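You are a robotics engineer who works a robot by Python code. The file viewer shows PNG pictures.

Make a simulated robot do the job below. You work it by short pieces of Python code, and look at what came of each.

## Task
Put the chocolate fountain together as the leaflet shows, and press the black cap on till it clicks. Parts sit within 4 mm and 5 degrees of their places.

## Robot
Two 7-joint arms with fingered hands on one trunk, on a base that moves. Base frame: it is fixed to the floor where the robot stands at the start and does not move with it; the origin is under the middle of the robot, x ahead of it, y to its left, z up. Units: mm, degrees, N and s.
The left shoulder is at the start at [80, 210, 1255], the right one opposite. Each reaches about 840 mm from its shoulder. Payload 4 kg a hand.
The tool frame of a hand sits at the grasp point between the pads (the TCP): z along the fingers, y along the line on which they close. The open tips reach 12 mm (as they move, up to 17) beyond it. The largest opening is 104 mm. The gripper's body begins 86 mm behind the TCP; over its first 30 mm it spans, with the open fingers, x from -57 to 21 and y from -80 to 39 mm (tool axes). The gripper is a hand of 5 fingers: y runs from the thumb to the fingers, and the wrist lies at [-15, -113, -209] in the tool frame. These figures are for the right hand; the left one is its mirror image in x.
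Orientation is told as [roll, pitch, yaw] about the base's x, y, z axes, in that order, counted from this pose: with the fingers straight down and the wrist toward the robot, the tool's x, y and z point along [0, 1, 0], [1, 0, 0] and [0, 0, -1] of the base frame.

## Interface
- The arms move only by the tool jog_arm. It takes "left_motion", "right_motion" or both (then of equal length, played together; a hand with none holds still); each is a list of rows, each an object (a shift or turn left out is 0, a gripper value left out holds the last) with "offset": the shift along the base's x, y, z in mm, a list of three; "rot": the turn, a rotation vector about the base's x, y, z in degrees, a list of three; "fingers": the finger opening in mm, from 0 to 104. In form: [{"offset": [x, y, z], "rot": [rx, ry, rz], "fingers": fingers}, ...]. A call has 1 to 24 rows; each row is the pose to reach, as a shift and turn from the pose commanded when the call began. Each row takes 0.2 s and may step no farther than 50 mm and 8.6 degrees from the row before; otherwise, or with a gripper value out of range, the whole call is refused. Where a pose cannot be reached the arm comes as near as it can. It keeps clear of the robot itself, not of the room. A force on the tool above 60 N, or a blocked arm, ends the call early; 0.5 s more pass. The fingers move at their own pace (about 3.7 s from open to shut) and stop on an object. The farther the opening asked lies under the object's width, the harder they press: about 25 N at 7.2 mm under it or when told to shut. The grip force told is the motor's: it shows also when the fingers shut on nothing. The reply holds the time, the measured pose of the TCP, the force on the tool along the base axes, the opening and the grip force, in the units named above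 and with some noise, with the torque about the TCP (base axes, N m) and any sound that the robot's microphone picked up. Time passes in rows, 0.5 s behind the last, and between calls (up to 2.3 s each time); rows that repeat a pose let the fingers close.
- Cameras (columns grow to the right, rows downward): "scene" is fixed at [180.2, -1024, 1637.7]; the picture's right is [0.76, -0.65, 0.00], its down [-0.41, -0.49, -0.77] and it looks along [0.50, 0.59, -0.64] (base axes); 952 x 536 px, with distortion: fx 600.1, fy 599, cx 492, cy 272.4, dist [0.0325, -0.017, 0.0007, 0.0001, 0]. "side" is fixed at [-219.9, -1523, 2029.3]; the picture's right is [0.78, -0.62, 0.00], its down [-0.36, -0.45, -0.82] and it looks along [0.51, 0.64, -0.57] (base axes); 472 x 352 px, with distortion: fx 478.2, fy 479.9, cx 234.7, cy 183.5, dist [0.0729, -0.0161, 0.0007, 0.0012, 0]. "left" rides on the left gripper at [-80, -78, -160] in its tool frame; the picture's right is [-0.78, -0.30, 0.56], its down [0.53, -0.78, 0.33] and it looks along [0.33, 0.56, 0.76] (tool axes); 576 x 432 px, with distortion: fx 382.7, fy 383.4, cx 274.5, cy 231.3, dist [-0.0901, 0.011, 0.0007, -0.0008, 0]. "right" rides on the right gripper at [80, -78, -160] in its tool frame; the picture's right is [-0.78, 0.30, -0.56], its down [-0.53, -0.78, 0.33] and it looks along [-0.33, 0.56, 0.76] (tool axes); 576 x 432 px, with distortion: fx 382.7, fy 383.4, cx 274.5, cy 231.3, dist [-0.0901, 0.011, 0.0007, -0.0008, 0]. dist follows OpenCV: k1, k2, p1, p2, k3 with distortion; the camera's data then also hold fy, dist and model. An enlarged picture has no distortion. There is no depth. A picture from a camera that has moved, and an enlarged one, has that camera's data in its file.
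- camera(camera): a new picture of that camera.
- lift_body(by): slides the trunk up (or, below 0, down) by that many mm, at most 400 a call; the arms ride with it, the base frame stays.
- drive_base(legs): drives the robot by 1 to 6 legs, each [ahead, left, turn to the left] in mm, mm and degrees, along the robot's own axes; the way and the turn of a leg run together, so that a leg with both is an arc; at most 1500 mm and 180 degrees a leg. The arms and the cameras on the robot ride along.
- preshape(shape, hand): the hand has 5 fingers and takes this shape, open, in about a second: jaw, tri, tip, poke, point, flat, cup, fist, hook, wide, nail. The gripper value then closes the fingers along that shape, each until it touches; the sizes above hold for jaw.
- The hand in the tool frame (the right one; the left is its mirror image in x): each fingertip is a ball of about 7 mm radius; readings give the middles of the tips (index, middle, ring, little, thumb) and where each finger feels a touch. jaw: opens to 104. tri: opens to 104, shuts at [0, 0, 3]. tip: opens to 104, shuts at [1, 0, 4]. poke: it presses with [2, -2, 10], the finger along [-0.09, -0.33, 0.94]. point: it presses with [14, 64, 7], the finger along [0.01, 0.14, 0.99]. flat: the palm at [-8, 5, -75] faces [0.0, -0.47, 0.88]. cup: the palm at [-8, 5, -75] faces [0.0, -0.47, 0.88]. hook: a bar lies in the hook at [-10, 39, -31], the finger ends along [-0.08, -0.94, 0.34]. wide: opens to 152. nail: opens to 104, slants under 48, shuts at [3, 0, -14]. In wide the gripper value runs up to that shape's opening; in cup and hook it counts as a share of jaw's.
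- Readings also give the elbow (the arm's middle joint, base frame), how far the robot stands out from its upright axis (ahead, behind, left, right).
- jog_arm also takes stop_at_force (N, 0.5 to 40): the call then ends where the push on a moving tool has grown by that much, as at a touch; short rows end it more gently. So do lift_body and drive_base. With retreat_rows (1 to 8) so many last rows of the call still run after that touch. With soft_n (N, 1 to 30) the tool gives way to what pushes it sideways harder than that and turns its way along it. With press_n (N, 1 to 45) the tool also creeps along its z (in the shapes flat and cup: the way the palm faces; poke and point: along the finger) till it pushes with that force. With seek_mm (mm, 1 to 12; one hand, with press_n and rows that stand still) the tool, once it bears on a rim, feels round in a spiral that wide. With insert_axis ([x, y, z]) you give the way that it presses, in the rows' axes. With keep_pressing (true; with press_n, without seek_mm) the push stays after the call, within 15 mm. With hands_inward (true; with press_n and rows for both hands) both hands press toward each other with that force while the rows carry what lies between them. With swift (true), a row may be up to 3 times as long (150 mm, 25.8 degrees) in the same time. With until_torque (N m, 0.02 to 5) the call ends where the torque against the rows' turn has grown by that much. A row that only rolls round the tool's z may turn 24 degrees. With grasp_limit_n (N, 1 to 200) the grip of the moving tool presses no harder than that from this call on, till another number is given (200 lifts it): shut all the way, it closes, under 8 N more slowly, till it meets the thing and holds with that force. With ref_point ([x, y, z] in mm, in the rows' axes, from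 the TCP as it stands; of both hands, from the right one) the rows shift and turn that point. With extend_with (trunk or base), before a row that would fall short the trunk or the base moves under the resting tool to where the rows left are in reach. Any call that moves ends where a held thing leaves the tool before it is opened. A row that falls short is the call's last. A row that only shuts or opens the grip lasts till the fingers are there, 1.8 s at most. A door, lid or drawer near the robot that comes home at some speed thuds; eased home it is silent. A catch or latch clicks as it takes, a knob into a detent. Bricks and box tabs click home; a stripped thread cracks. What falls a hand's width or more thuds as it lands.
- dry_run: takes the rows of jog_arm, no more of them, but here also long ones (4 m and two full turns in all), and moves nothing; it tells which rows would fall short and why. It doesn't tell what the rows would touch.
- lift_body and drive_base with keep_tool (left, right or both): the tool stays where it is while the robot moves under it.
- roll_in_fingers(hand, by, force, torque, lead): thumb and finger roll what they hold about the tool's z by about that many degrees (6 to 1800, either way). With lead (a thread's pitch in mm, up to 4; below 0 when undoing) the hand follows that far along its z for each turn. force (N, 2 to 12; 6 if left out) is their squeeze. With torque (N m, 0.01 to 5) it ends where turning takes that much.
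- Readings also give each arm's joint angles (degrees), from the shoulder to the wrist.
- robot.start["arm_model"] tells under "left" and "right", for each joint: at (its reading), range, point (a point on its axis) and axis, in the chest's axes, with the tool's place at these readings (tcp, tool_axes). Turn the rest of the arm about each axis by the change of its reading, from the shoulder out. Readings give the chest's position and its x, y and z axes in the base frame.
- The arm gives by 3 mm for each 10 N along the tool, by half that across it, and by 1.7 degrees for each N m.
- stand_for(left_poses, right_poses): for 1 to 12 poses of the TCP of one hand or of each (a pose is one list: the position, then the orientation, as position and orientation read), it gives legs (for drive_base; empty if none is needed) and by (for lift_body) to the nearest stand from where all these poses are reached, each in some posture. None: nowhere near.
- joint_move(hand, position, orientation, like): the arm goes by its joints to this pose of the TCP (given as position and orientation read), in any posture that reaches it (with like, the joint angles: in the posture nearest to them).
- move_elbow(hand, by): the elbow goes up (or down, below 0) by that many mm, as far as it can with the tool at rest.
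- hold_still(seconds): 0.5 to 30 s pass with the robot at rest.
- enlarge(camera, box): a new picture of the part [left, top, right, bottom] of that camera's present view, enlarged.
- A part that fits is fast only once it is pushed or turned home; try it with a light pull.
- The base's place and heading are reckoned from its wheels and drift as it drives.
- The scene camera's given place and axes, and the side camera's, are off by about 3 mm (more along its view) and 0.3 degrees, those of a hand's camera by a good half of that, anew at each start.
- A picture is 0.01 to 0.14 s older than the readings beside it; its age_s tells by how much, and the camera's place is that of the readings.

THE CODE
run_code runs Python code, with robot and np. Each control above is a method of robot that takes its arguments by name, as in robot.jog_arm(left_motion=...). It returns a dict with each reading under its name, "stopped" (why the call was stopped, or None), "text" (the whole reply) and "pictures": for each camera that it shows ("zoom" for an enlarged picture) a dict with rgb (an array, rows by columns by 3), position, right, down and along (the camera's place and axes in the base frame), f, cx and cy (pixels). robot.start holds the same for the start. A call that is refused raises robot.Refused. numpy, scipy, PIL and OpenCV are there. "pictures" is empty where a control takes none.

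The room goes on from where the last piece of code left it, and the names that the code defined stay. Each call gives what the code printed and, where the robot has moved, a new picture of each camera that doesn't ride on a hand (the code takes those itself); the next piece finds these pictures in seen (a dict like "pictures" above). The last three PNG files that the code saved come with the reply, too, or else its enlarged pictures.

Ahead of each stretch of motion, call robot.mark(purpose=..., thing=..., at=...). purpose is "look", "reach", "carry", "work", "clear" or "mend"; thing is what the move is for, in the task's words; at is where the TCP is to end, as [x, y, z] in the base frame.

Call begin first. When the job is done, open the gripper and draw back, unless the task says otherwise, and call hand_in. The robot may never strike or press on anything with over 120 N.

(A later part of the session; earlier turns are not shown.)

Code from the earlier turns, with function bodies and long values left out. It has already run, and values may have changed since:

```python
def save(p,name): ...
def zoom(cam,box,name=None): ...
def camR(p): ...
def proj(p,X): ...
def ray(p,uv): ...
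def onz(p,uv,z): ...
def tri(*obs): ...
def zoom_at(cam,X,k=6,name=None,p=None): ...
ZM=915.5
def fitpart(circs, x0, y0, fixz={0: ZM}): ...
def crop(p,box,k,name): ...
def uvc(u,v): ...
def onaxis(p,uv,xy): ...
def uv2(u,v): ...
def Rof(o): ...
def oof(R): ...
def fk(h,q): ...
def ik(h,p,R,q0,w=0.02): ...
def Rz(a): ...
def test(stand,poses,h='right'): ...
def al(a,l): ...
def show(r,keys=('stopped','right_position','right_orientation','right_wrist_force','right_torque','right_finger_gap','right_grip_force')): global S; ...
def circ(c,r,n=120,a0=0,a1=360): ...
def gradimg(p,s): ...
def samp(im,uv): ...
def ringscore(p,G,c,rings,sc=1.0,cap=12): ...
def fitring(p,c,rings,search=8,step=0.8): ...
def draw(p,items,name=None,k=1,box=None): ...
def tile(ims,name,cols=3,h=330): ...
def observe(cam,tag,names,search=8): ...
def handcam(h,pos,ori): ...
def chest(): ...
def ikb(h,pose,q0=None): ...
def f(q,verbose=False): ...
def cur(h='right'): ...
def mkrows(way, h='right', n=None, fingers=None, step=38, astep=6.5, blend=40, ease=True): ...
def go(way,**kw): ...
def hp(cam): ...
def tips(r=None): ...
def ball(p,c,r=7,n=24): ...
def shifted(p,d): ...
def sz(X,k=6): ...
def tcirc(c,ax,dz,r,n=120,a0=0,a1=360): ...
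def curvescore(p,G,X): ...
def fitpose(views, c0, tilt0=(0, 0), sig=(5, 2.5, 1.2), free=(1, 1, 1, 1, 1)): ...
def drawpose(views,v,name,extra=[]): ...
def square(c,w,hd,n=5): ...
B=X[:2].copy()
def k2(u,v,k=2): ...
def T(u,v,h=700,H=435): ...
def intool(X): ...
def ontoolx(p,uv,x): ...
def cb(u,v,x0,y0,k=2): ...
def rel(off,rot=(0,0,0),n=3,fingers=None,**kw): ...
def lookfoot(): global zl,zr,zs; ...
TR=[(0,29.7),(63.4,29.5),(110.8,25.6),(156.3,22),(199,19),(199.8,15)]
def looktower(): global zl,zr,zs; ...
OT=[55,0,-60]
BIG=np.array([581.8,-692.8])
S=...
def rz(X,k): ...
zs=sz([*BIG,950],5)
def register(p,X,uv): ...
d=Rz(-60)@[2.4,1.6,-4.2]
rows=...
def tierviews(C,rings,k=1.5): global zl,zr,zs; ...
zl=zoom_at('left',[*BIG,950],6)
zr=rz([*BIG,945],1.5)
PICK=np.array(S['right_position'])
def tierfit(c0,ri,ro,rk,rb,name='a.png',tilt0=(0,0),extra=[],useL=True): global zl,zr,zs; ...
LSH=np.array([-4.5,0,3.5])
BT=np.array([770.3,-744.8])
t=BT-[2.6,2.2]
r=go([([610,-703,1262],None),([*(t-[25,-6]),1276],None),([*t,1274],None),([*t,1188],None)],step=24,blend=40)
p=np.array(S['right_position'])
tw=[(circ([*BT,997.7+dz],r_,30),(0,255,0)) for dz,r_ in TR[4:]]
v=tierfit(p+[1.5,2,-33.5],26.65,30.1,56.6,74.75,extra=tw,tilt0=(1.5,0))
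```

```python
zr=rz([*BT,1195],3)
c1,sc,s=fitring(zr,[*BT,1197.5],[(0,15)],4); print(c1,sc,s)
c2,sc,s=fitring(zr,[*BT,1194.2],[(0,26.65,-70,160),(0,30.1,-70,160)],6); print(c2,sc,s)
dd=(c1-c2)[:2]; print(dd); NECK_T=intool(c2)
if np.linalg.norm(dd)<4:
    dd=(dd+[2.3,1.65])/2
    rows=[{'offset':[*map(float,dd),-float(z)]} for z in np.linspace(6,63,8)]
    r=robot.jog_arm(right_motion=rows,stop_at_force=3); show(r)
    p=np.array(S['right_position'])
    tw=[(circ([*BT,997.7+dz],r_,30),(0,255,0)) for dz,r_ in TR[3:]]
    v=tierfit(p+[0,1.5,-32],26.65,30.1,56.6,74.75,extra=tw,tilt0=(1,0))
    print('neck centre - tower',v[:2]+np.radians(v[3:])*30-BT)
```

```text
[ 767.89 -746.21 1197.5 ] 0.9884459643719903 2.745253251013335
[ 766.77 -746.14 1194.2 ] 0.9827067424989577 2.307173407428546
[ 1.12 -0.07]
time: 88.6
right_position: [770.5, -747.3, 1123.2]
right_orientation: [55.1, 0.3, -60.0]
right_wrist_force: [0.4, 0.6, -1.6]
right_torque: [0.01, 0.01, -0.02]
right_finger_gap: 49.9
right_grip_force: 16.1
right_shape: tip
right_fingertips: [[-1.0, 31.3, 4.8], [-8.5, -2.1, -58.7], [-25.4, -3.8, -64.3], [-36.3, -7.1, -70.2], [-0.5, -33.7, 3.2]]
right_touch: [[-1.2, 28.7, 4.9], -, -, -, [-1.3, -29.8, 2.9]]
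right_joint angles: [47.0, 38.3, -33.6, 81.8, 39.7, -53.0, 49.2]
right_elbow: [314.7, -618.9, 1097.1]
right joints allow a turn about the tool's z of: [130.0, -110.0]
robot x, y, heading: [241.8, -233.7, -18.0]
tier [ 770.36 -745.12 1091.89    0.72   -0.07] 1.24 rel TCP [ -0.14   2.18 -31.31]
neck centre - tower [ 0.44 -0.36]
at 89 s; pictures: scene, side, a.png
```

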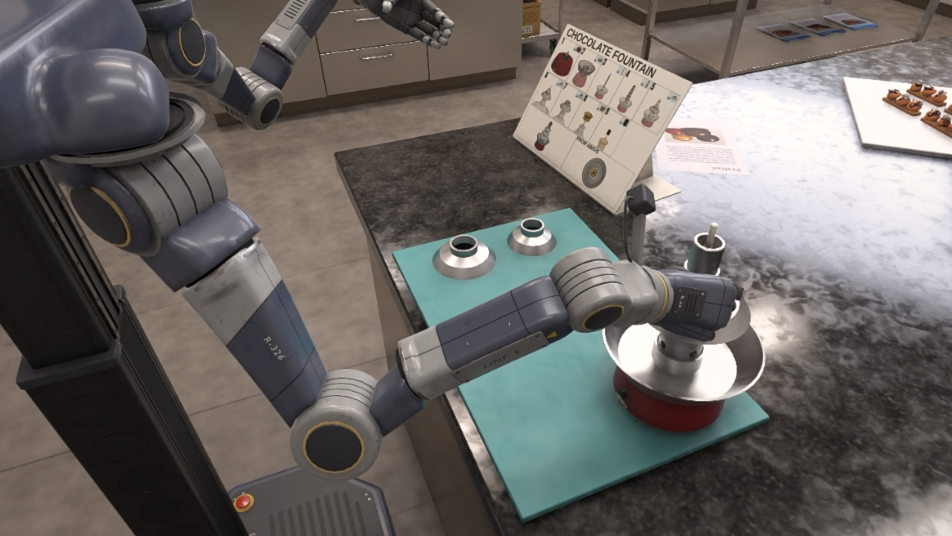

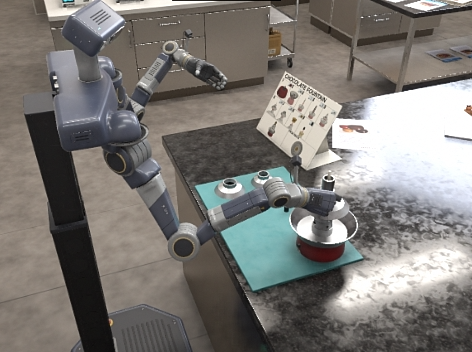

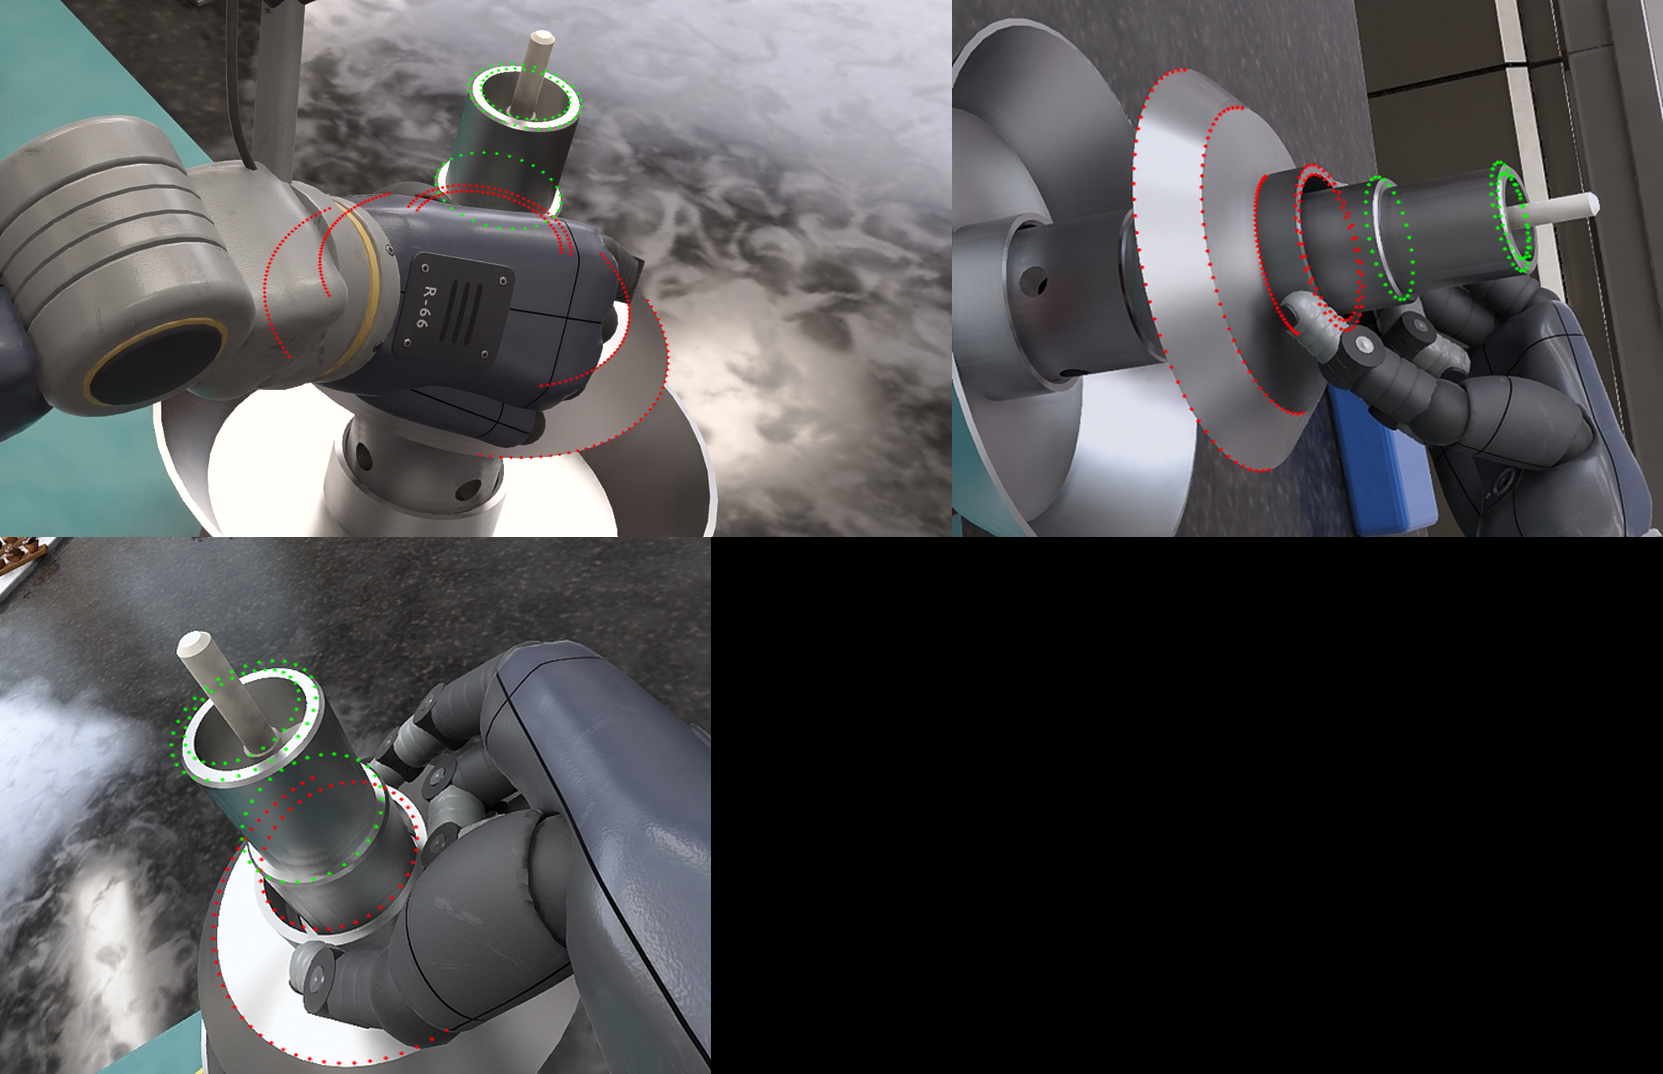

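```python
rows=[{'offset':[-0.8,0,-float(z)]} for z in (2,4,6,8,10,13,18,24,30,36,42,48,51,53,55,57,59,61)]
r=robot.jog_arm(right_motion=rows,stop_at_force=4); show(r)
p=np.array(S['right_position'])
v=tierfit(p+[0,2,-31.5],26.65,30.1,56.6,74.75,extra=tw,tilt0=(0.5,0))
```

```text
time: 92.6
right_position: [768.5, -747.8, 1071.9]
right_orientation: [55.2, 0.0, -59.9]
right_wrist_force: [1.6, -0.4, 0.4]
right_torque: [-0.02, -0.06, -0.01]
right_finger_gap: 49.9
right_grip_force: 16.2
right_shape: tip
right_fingertips: [[-0.1, 32.0, 3.6], [-8.5, -2.1, -58.7], [-25.4, -3.8, -64.3], [-36.3, -7.1, -70.2], [-0.3, -35.0, 3.1]]
right_touch: [[0.0, 28.6, 3.8], -, -, -, [0.0, -30.7, 2.5]]
right_joint angles: [48.1, 33.8, -35.3, 77.4, 41.8, -45.5, 43.0]
right_elbow: [304.0, -599.9, 1082.3]
right joints allow a turn about the tool's z of: [120.0, -100.0]
robot x, y, heading: [241.8, -233.7, -18.0]
stopped in row 16 (right hand): the force on the tool changed by as much as was asked; the commanded pose now lies on the row's line, as far along as the tool got
tier [ 769.55 -745.25 1040.92    0.31   -0.08] 1.22 rel TCP [  1.05   2.55 -30.98]
at 93 s; pictures: scene, side, a.png
```

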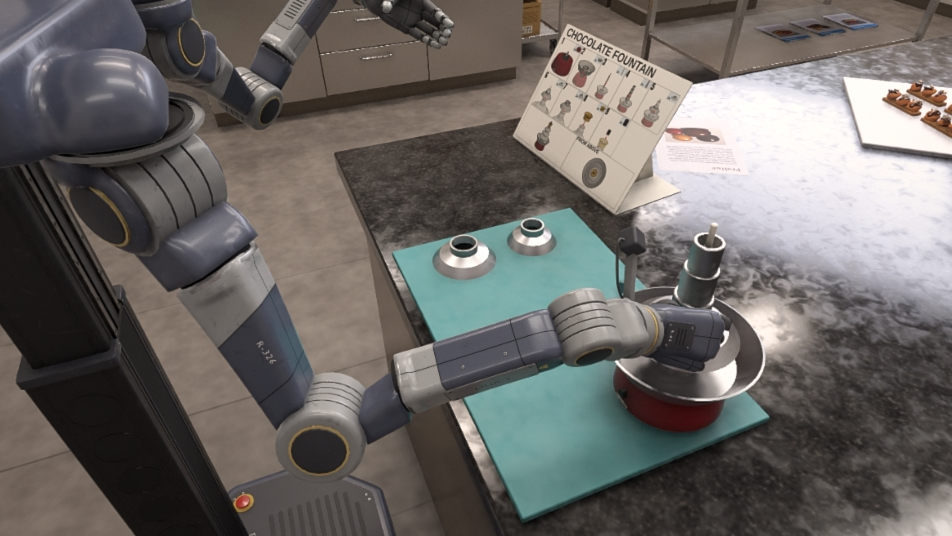

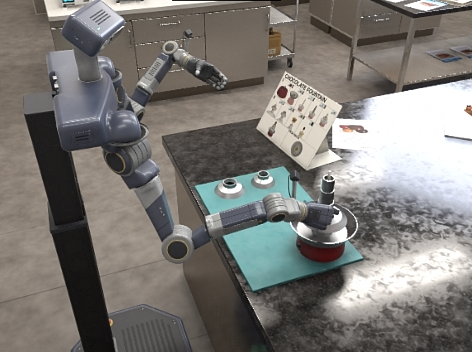

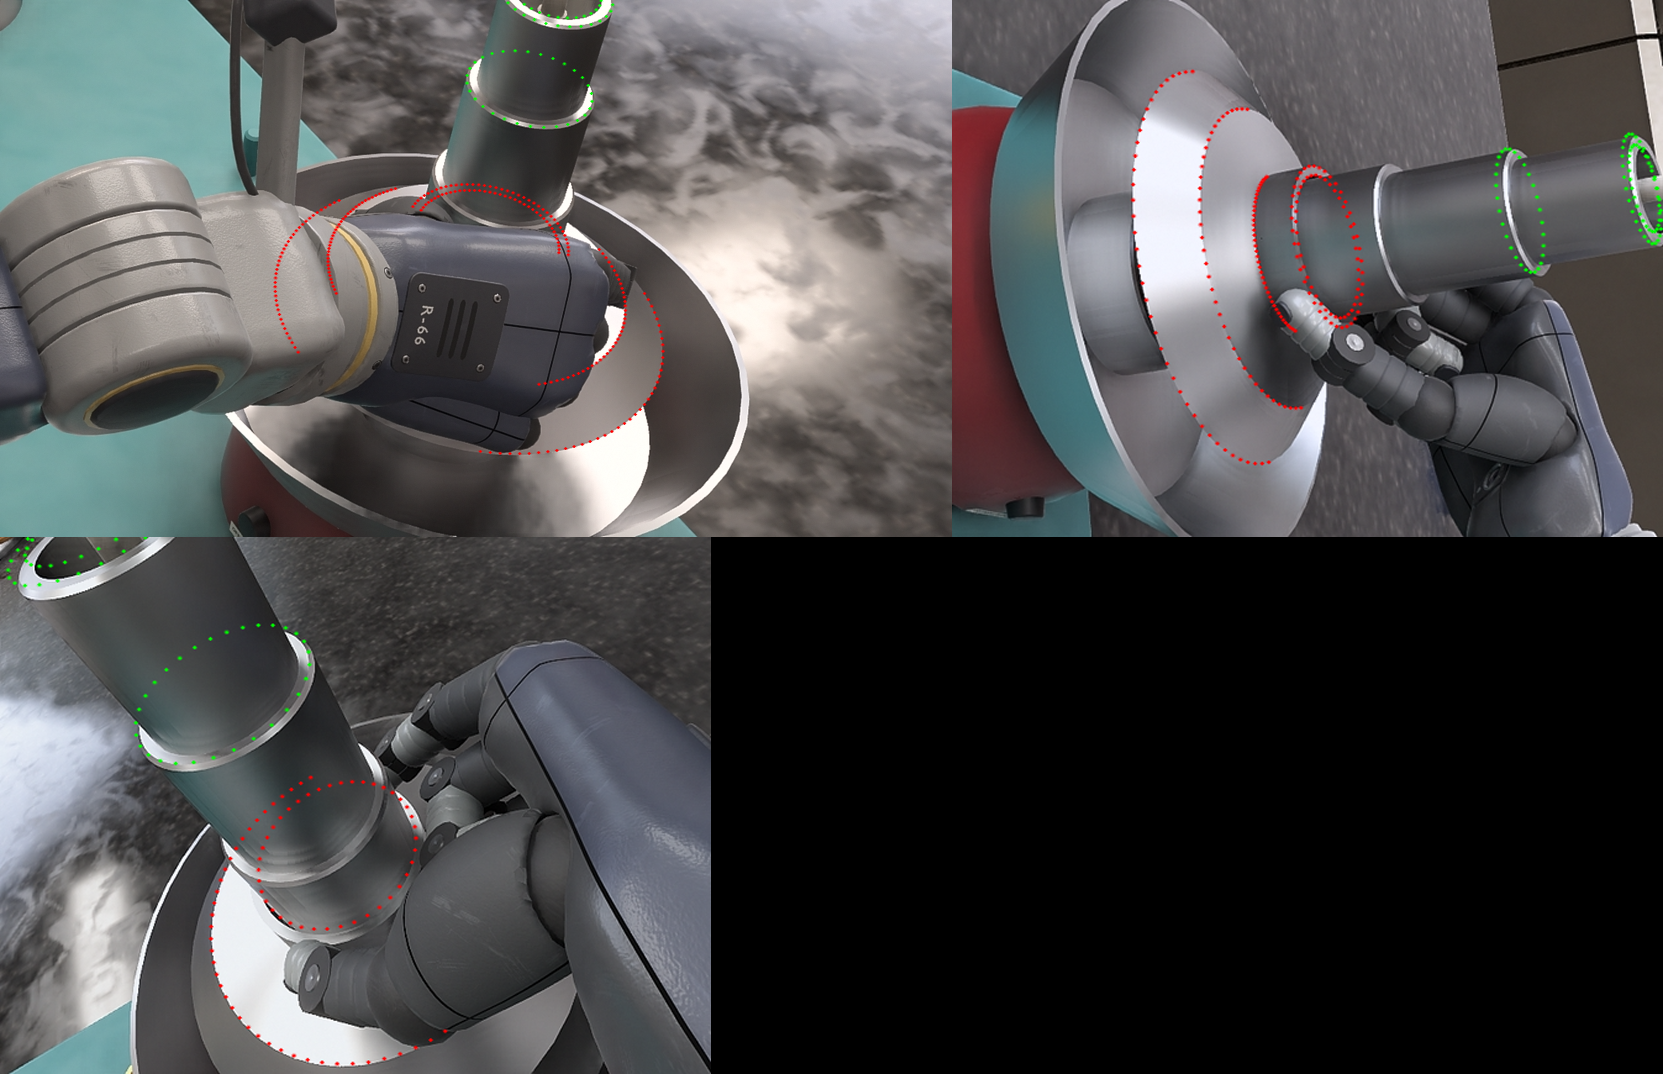

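```python
MID=np.array([732.5,-294.5]); OM=[55,0,-32]
p=np.array(S['right_position']); back=Rz(-60)@[0,-1,0]
robot.mark(purpose='clear',thing='big tier',at=list(p+back*65+[0,0,30]))
rows=[{'fingers':70}]+mkrows([(p+back*65+[0,0,30],None)],fingers=76,step=22)
r=robot.jog_arm(right_motion=rows); S=r; print(r['stopped'],r['right_wrist_force'])
robot.mark(purpose='reach',thing='middle tier',at=[*MID,948])
way=[([640,-745,1115],None),([630,-560,1090],[55,0,-48]),([*(MID-[8,10]),1020],OM),([*(MID-[2,3]),985],OM)]
d=robot.dry_run(right_motion=mkrows(way)); print(d['text'].split('\n')[0])
if 'every row' in d['text']: r=go(way,fingers=70,step=32)
zr=rz([*MID,955],2); c,sc,s=fitring(zr,[*MID,955.5],[(0,23.05,-30,150),(0,26.45,-30,150)],6); print(c,sc,s)
draw(zr,[circ(c,23.05*sc,24)],'a.png',k=2)
def placed(z0,ri,ro,rk,rb,name='b.png'):
    zs=sz([*BT,z0+30],3.5); zl=shifted(zoom_at('left',[*BT,z0+30],5),LSH)
    views=[(zs,[(40,ro,130,290),(25,ro,130,290),(0,rb,80,330),(17,rk,80,330)]),(zl,[(40,ro,0,170),(25,ro,10,160),(17,rk,-10,180),(0,rb,-5,180)])]
    v,s=fitpose(views,[*BT,z0]); print('placed',v,s); drawpose(views,v,name); return v
placed(1040,26.65,30.1,56.6,74.75)
```

```text
None [-0.5, -0.8, 0.2]
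every row is in reach
time: 99.7
right_position: [730.5, -298.1, 986.0]
right_orientation: [54.8, 0.1, -32.1]
right_wrist_force: [0.1, 0.2, -0.1]
right_torque: [0.02, 0.02, 0.03]
right_finger_gap: 73.4
right_grip_force: 0.1
right_shape: tip
right_fingertips: [[0.4, 42.1, 3.2], [-8.8, -4.4, -46.0], [-25.2, -7.8, -54.9], [-37.3, -8.0, -61.7], [0.0, -43.0, 3.7]]
right_joint angles: [35.9, 9.4, -74.9, 93.2, -1.5, -33.5, 78.9]
right_elbow: [262.4, -503.7, 1047.3]
right joints allow a turn about the tool's z of: [140.0, -330.0]
robot x, y, heading: [241.8, -233.7, -18.0]
[ 730.29 -296.7   955.5 ] 0.9835759428192482 2.4157973247364284
placed [ 770.01 -744.79 1040.48   -0.2    -0.56] 1.8009722081874546
at 100 s; pictures: scene, side, a.png, b.png
```

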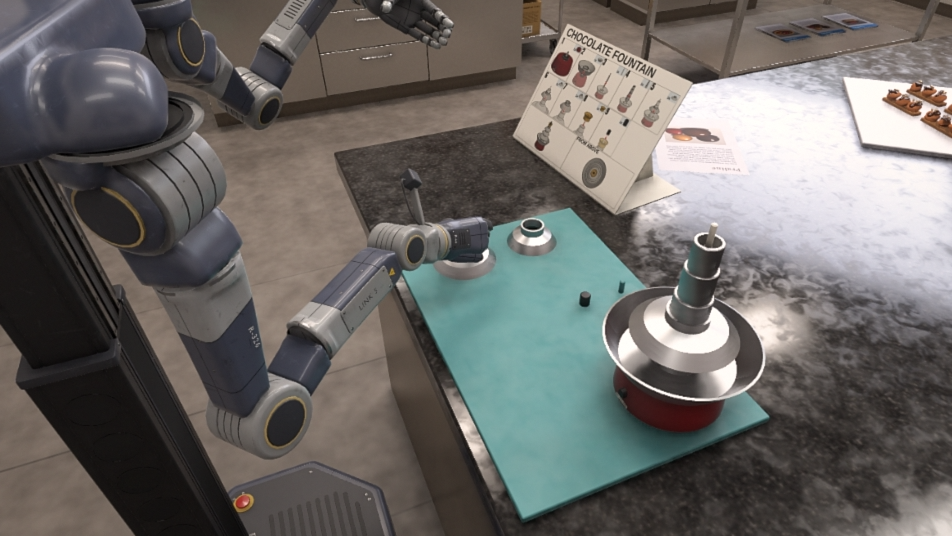

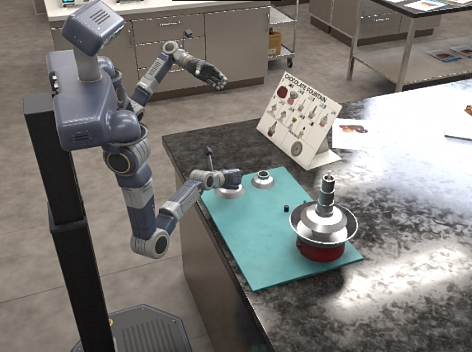

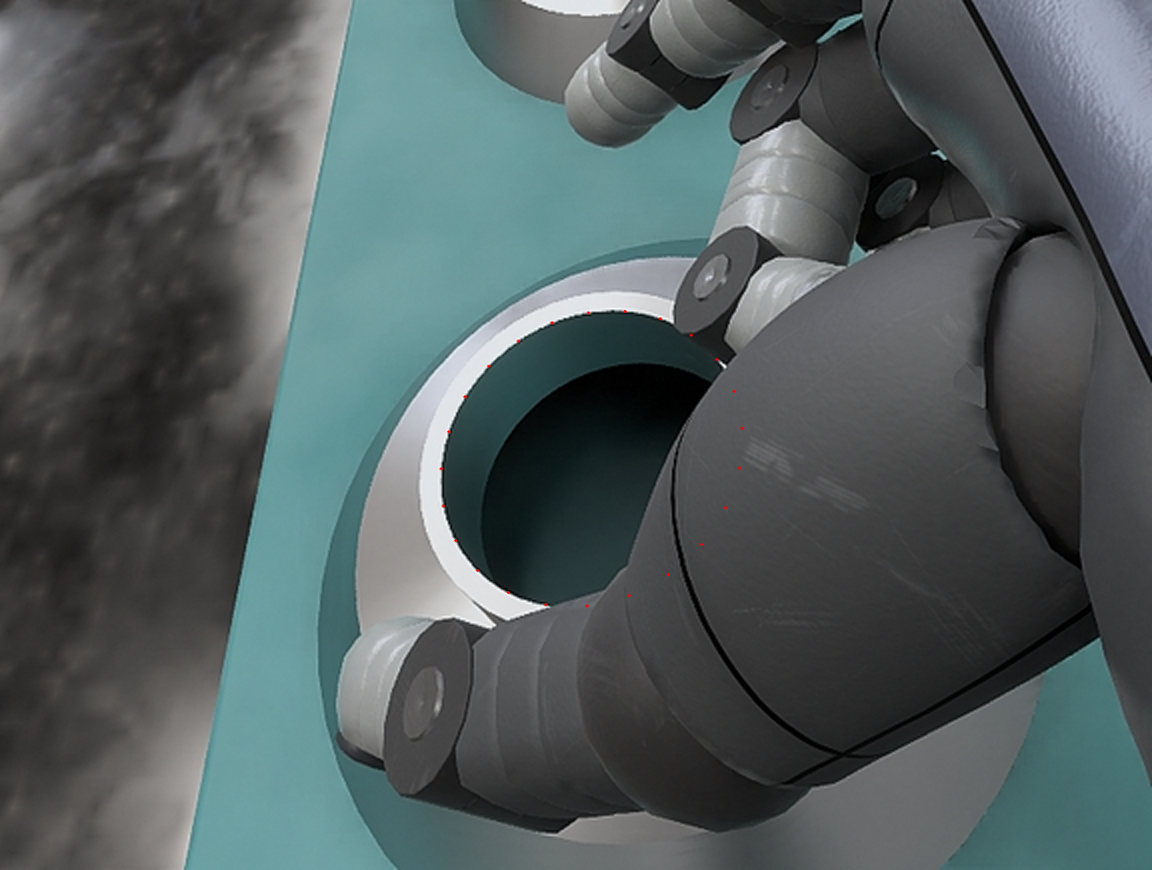

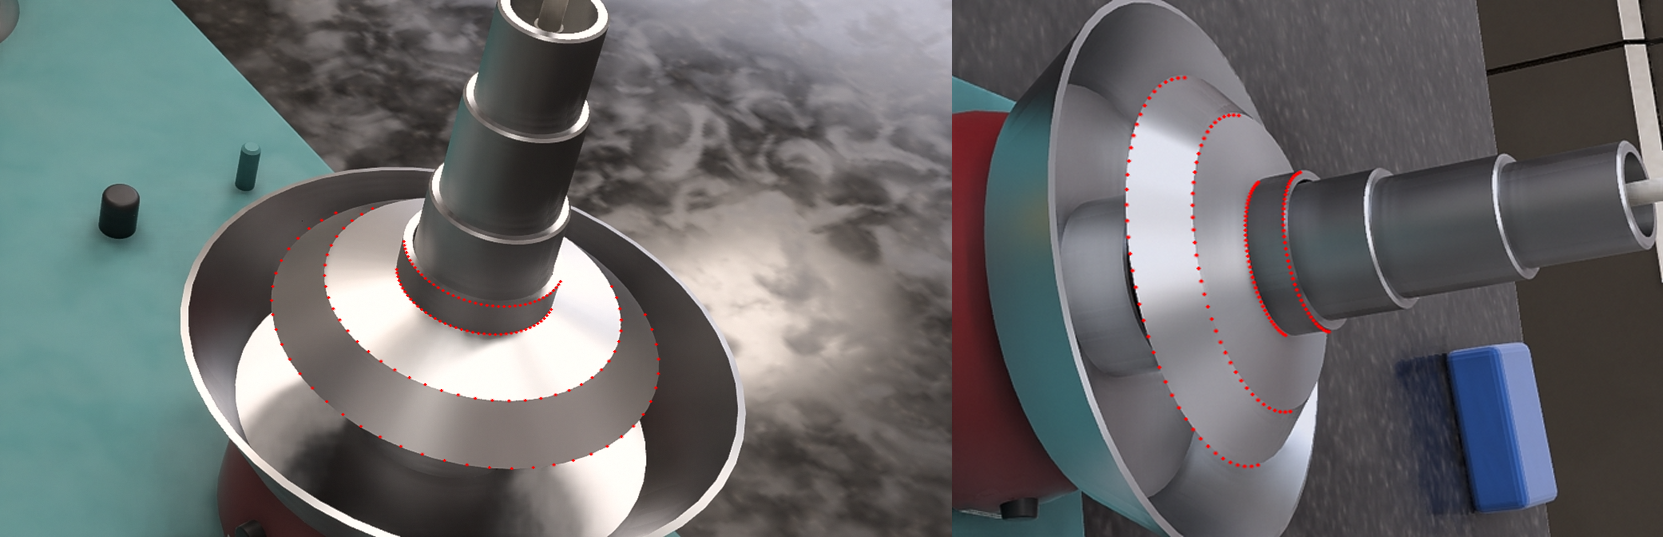

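```python
rows=mkrows([([730.7,-297.4,948.6],OM)],step=13,fingers=62)
rows+= [dict(rows[-1],fingers=58),dict(rows[-1],fingers=32)]
r=robot.jog_arm(right_motion=rows); show(r); PICK=np.array(S['right_position'])
def neck(ri,ro,name='a.png'):
    p=np.array(S['right_position']); y=S['right_orientation'][2]
    zr=rz(p+[0,0,8],1.6); c,sc,s=fitring(zr,p+[0,0,8],[(0,ri,y-10,y+220),(0,ro,y-10,y+220)],5); print('neck',Rz(-y)@(c-p),sc,s)
    draw(zr,[circ(c,ri*sc,24)],name,k=2)
neck(23.05,26.45)
```

```text
time: 102.0
right_position: [730.9, -297.3, 948.6]
right_orientation: [54.8, 0.1, -32.1]
right_wrist_force: [-0.1, -0.4, 0.9]
right_mean force: [0.4, -0.08, 0.11]
right_torque: [-0.02, -0.01, 0.03]
right_finger_gap: 44.2
right_grip_force: 16.3
right_shape: tip
right_fingertips: [[0.3, 29.4, 3.9], [-9.7, -4.4, -52.8], [-25.4, -7.8, -61.0], [-35.7, -7.0, -67.0], [-0.7, -31.7, 3.0]]
right_touch: [[-0.1, 24.6, 4.1], -, -, -, [-0.6, -26.6, 2.7]]
right_joint angles: [36.0, 7.4, -74.4, 86.6, -2.5, -26.4, 77.9]
right_elbow: [256.1, -494.4, 1044.0]
right joints allow a turn about the tool's z of: [150.0, -320.0]
robot x, y, heading: [241.8, -233.7, -18.0]
neck [-2.61 -0.34  8.  ] 0.9780683271954742 2.6831264758384785
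at 102 s; pictures: scene, side, a.png
```

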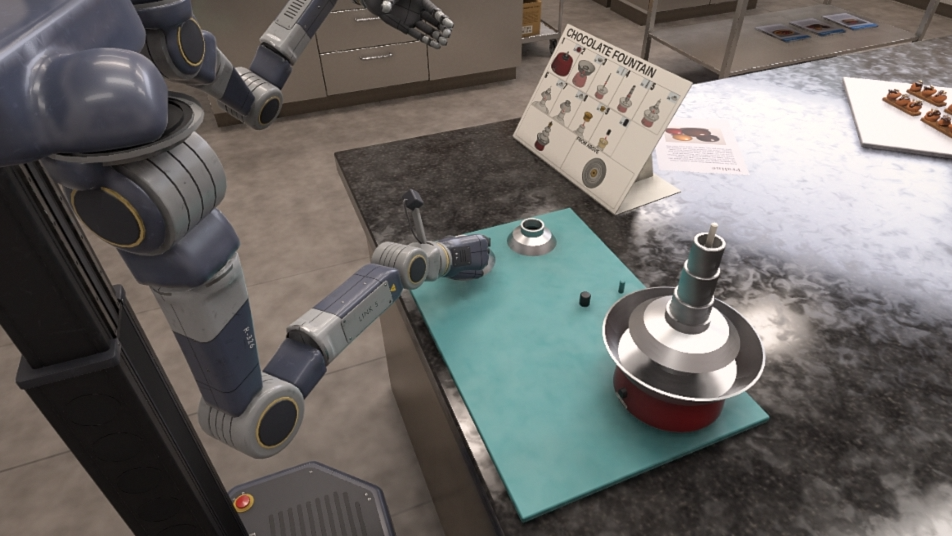

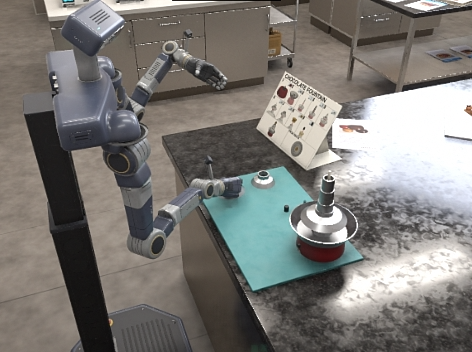

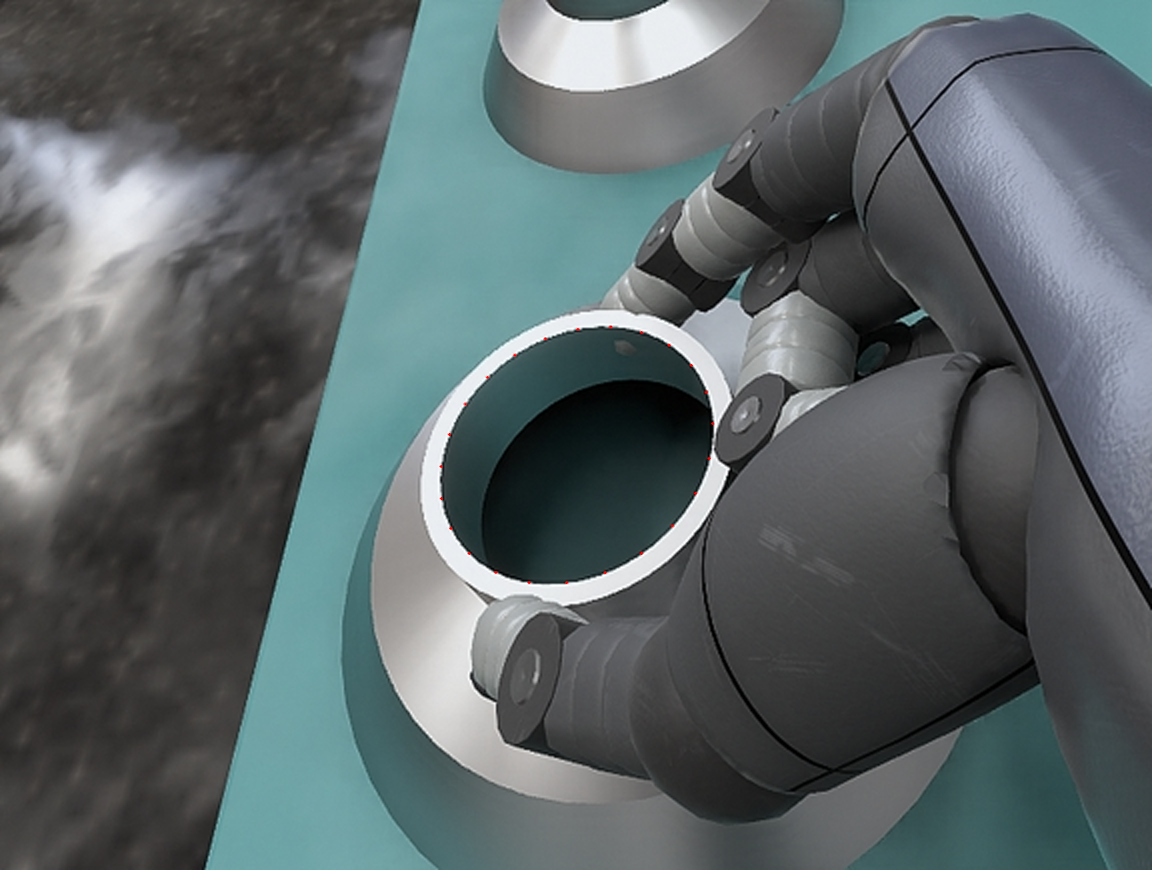

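```python
t=np.array([769.3,-747.2]); p=np.array(S['right_position'])
robot.mark(purpose='carry',thing='middle tier',at=[*t,1118])
way=[(p+[0,0,40],None),([762,-640,1272],[55,0,-55]),([*t,1274],OT),([*t,1213],OT)]
rows=mkrows(way,step=32,blend=30); d=robot.dry_run(right_motion=rows); print(len(rows),d['text'].split('\n')[0])
if 'every row' in d['text']:
    r=robot.jog_arm(right_motion=rows); show(r)
    p=np.array(S['right_position'])
    v=tierfit(p+[0.5,2,-31.5],23.05,26.45,47.25,62,extra=tw)
    print('neck centre - tower',v[:2]+np.radians(v[3:])*30-BT)
    zr=rz([*BT,1205],3)
    c1,sc,s=fitring(zr,[*BT,1197.5],[(0,15,-90,130)],5); print(c1,sc,s)
    c2,sc,s=fitring(zr,[*BT,p[2]+8.3],[(0,23.05,-70,160),(0,26.45,-70,160)],6); print(c2,sc,s,c2-c1)
```

```text
22 every row is in reach
time: 107.0
right_position: [769.6, -748.4, 1212.4]
right_orientation: [55.2, 0.1, -60.1]
right_wrist_force: [-0.5, 0.0, -0.4]
right_torque: [-0.02, 0.03, 0.04]
right_finger_gap: 44.2
right_grip_force: 16.1
right_shape: tip
right_fingertips: [[0.3, 29.4, 3.9], [-9.1, -2.8, -58.2], [-24.5, -5.2, -66.6], [-37.7, -4.4, -71.0], [-0.7, -31.7, 3.0]]
right_touch: [[0.3, 25.4, 4.2], -, -, -, [0.3, -26.2, 3.6]]
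right_joint angles: [53.8, 53.4, -45.0, 85.4, 45.4, -58.3, 63.7]
right_elbow: [312.6, -681.6, 1150.1]
right joints allow a turn about the tool's z of: [120.0, -120.0]
robot x, y, heading: [241.8, -233.7, -18.0]
tier [ 770.16 -747.16 1179.58   -0.45    0.05] 1.19 rel TCP [  0.56   1.24 -32.82]
neck centre - tower [-0.38 -2.34]
[ 768.08 -746.7  1197.5 ] 0.9921029490115927 2.026420013655751
[ 767.47 -748.01 1220.7 ] 0.9907018108487277 2.5428331210571486 [-0.61 -1.31 23.2 ]
at 107 s; pictures: scene, side, a.png
```

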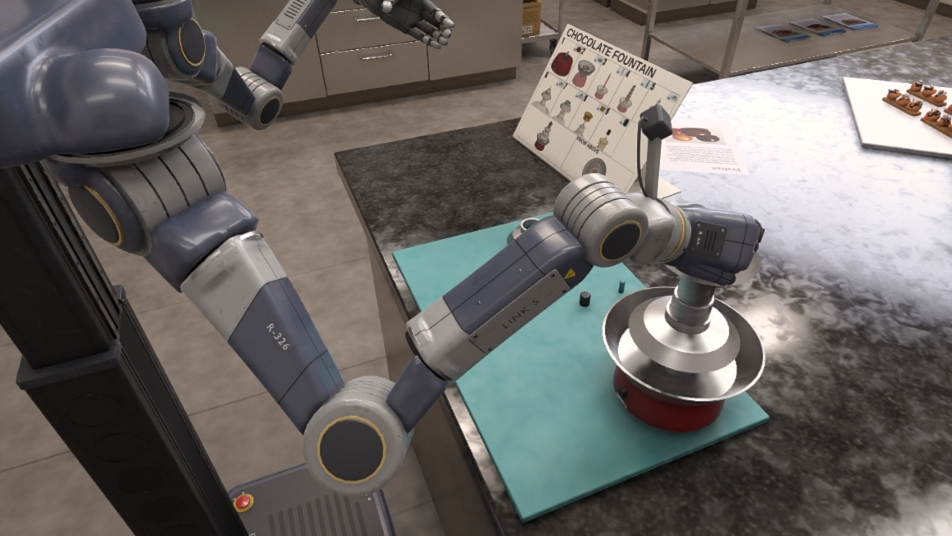

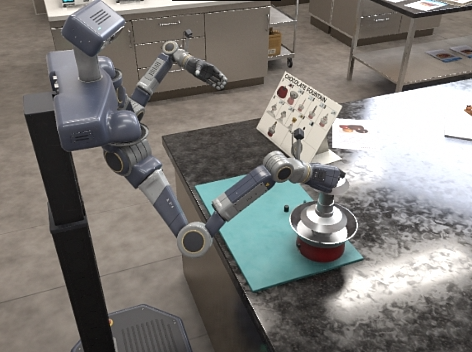

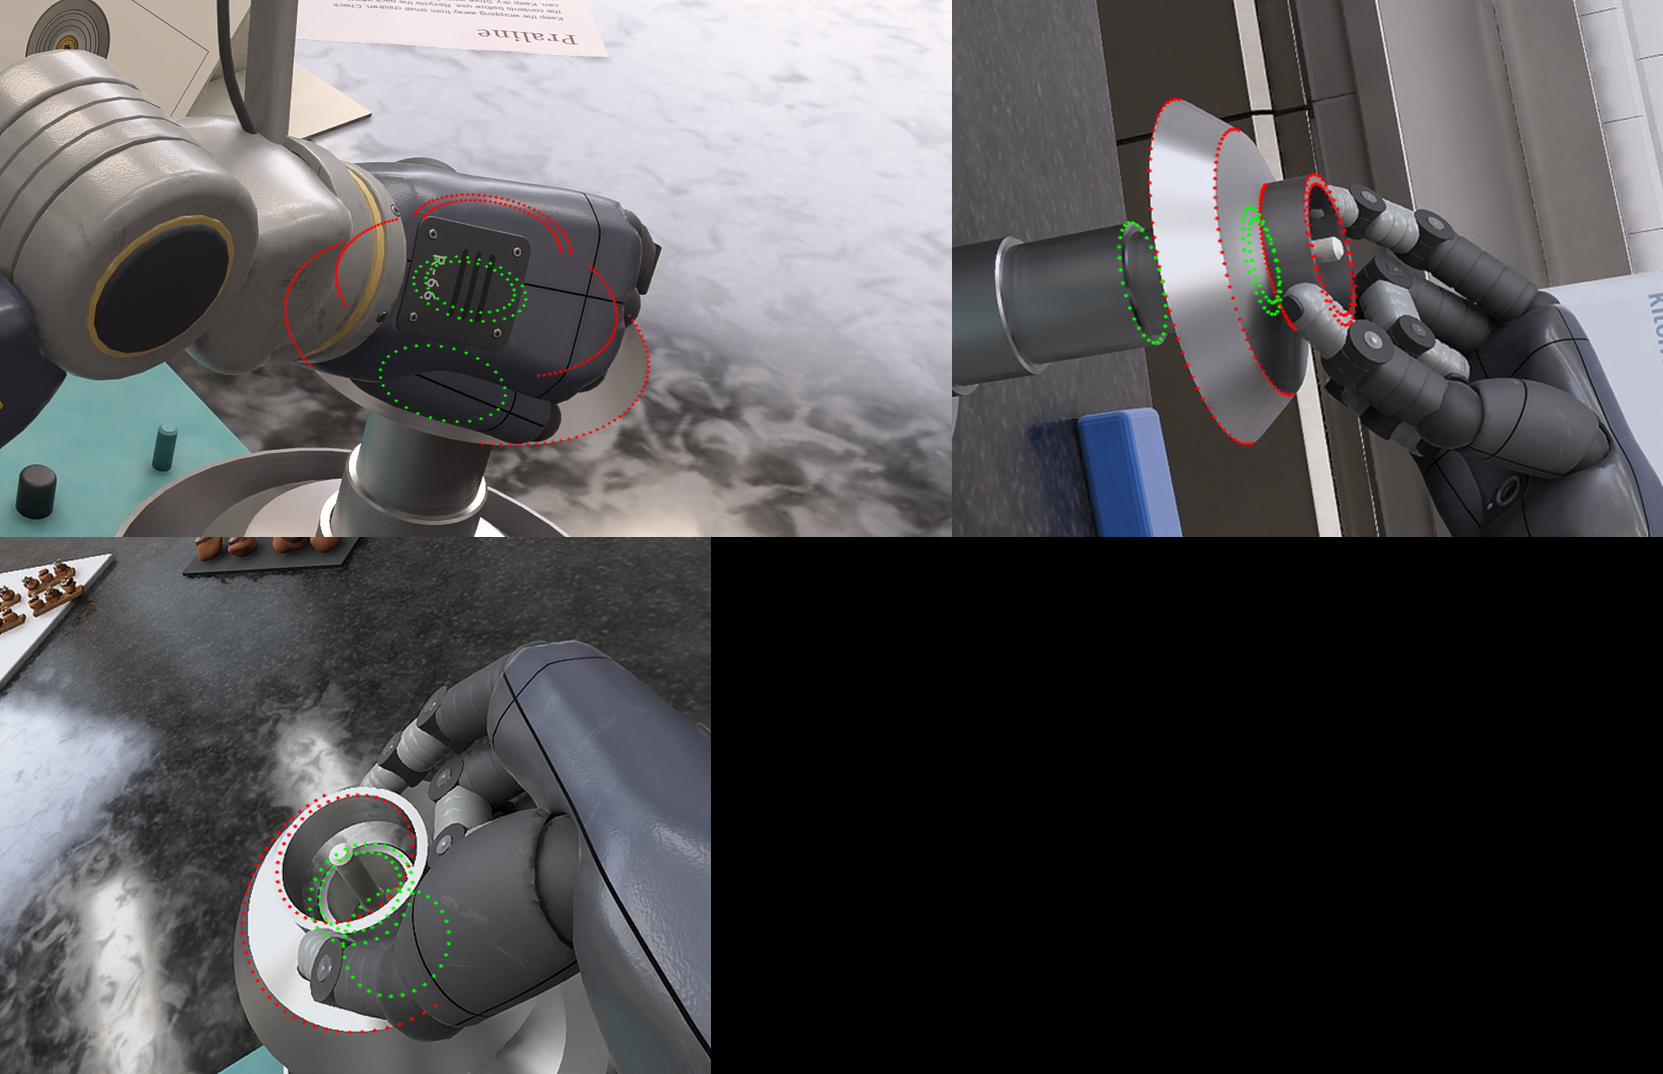

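```python
rows=[{'offset':[0.1,1.3,-float(z)]} for z in (3,10,20,30,38,42,45,47,49,52,58,66,74,82,87,90,92,94,96,98,100)]
r=robot.jog_arm(right_motion=rows,stop_at_force=4); show(r)
p=np.array(S['right_position'])
v=tierfit(p+[0.5,2,-32],23.05,26.45,47.25,62,extra=tw)
```

```text
time: 112.6
right_position: [769.2, -746.4, 1119.4]
right_orientation: [55.2, 0.0, -60.1]
right_wrist_force: [1.0, 0.6, 1.2]
right_torque: [-0.01, 0.01, -0.02]
right_finger_gap: 44.4
right_grip_force: 16.4
right_shape: tip
right_fingertips: [[0.3, 29.3, 3.5], [-9.1, -2.8, -58.2], [-24.5, -5.2, -66.6], [-37.7, -4.4, -71.0], [1.2, -30.7, 2.9]]
right_touch: [[1.5, 25.0, 3.8], -, -, -, [1.1, -26.4, 2.8]]
right_joint angles: [55.5, 42.1, -48.3, 81.7, 43.3, -47.4, 55.5]
right_elbow: [291.2, -645.0, 1111.7]
right joints allow a turn about the tool's z of: [130.0, -20.0]
robot x, y, heading: [241.8, -233.7, -18.0]
stopped in row 21 (right hand): the force on the tool changed by as much as was asked; the commanded pose now lies on the row's line, as far along as the tool got
tier [ 769.41 -745.17 1087.53    0.11   -0.07] 1.1 rel TCP [  0.21   1.23 -31.87]
at 113 s; pictures: scene, side, a.png
```

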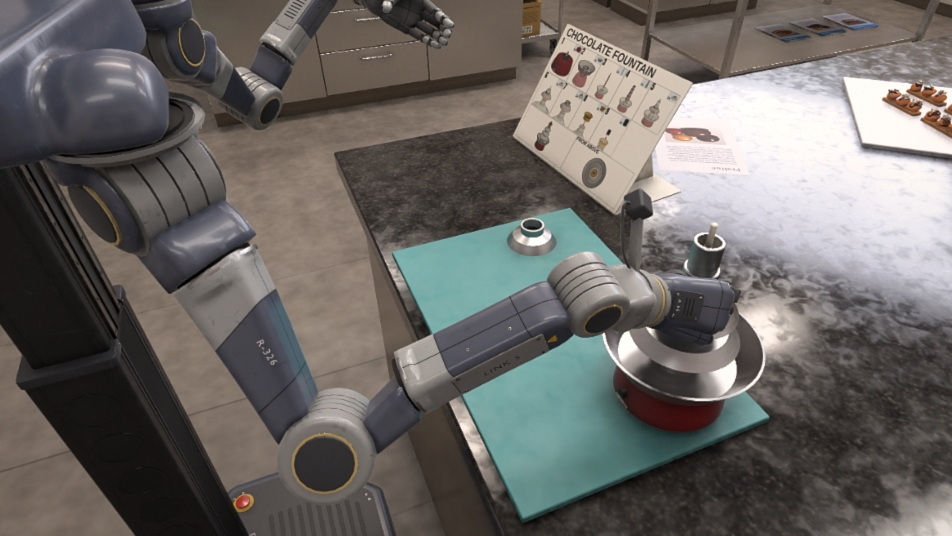

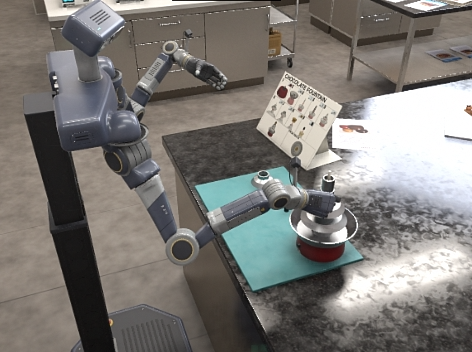

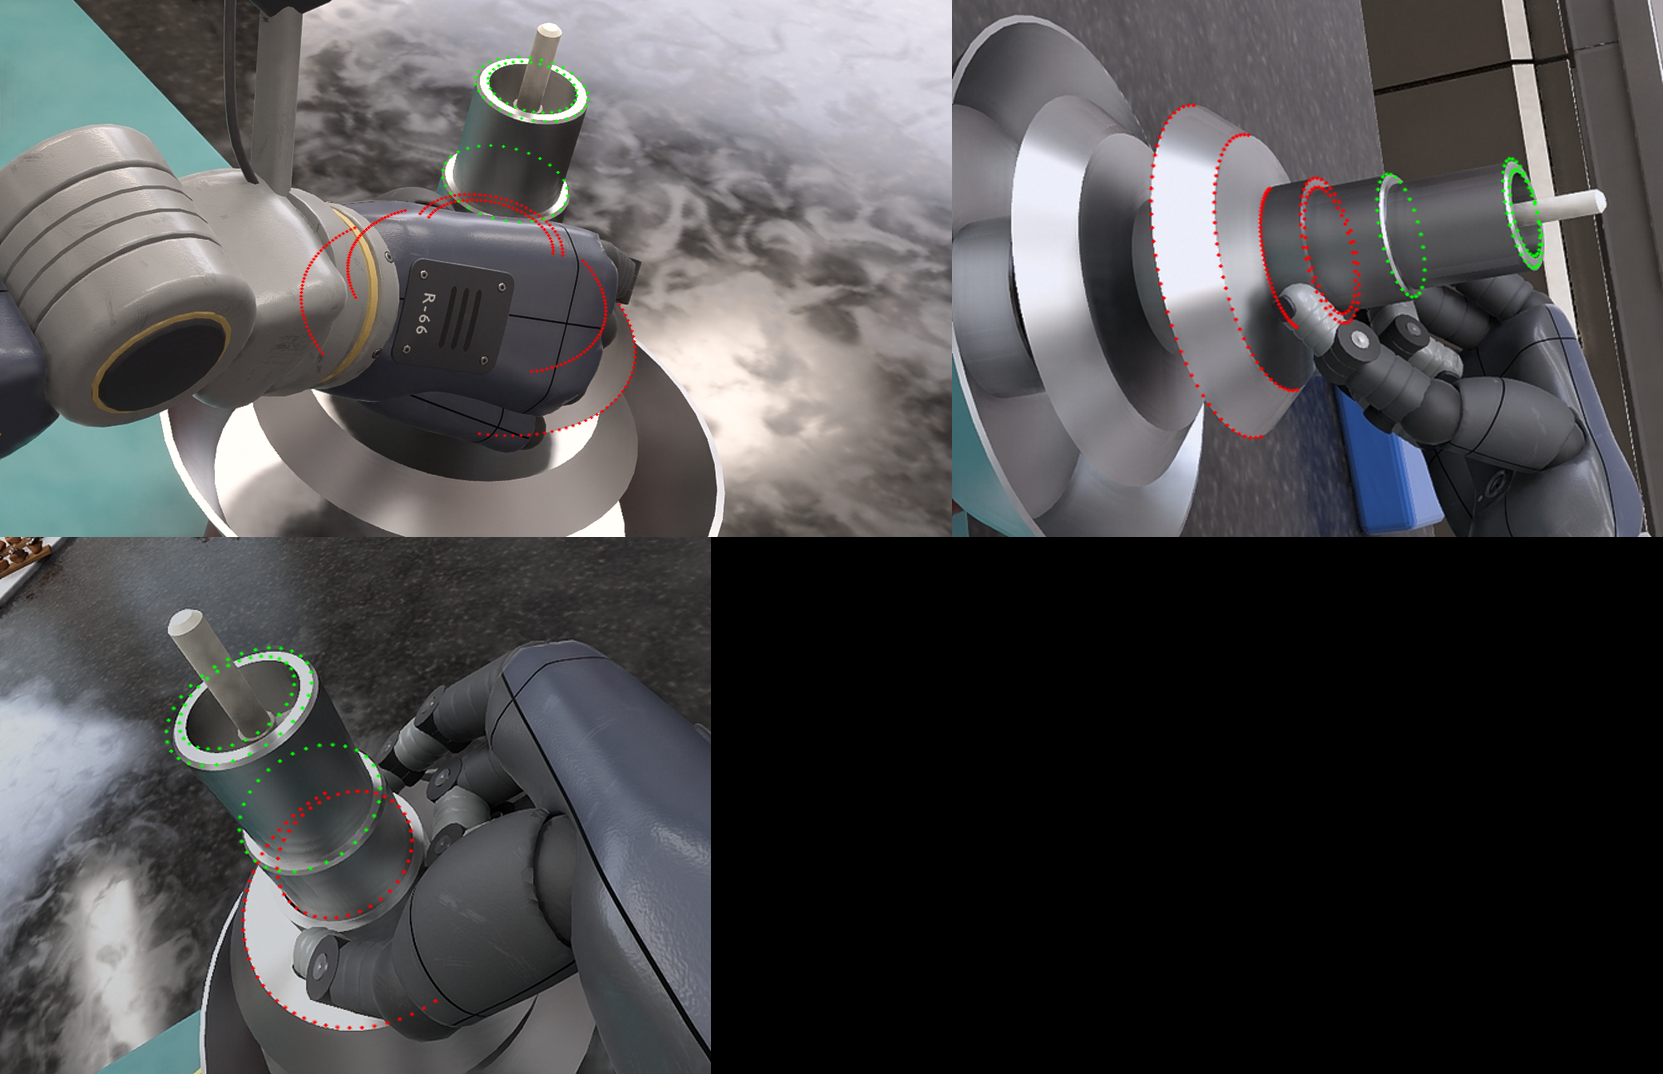

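```python
SM=np.array([872.6,-335.1]); OS=[55,0,-36]
p=np.array(S['right_position'])
robot.mark(purpose='clear',thing='middle tier',at=list(p+back*60+[0,0,25]))
rows=[{'fingers':62}]+mkrows([(p+back*60+[0,0,25],None)],fingers=66,step=22)
r=robot.jog_arm(right_motion=rows); S=r; print(r['stopped'],r['right_wrist_force'])
robot.mark(purpose='reach',thing='small tier',at=[*SM,948])
way=[([660,-760,1150],None),([680,-600,1115],[55,0,-50]),([*(SM-[10,12]),1020],OS),([*(SM-[2,3]),985],OS)]
d=robot.dry_run(right_motion=mkrows(way,step=32)); print(d['text'].split('\n')[0])
if 'every row' in d['text']: r=go(way,fingers=62,step=32,blend=25)
zr=rz([*SM,955],2); c,sc,s=fitring(zr,[*SM,955.5],[(0,19.6,-30,150),(0,22.9,-30,150)],6); print(c,sc,s)
draw(zr,[circ(c,19.6*sc,24)],'a.png',k=2)
placed(1087,23.05,26.45,47.25,62)
```

```text
None [-0.5, 0.0, 0.4]
every row is in reach
time: 119.4
right_position: [871.0, -337.6, 983.7]
right_orientation: [54.8, -0.2, -35.8]
right_wrist_force: [0.3, -1.0, 0.5]
right_torque: [0.02, 0.03, -0.02]
right_finger_gap: 62.2
right_grip_force: 0.1
right_shape: tip
right_fingertips: [[0.4, 38.6, 4.6], [-8.5, -3.8, -47.0], [-24.9, -7.2, -55.5], [-37.6, -7.6, -61.4], [0.3, -39.1, 3.3]]
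right_joint angles: [6.1, 35.5, -53.8, 63.5, 5.4, -25.9, 92.2]
right_elbow: [396.3, -540.3, 1094.3]
right joints allow a turn about the tool's z of: [110.0, -90.0]
robot x, y, heading: [241.8, -233.7, -18.0]
[ 870.82 -336.16  955.5 ] 0.9881648266705478 2.748643864064541
placed [ 770.78 -744.44 1086.56   -0.21   -0.48] 2.031427107924362
at 119 s; pictures: scene, side, a.png, b.png
```

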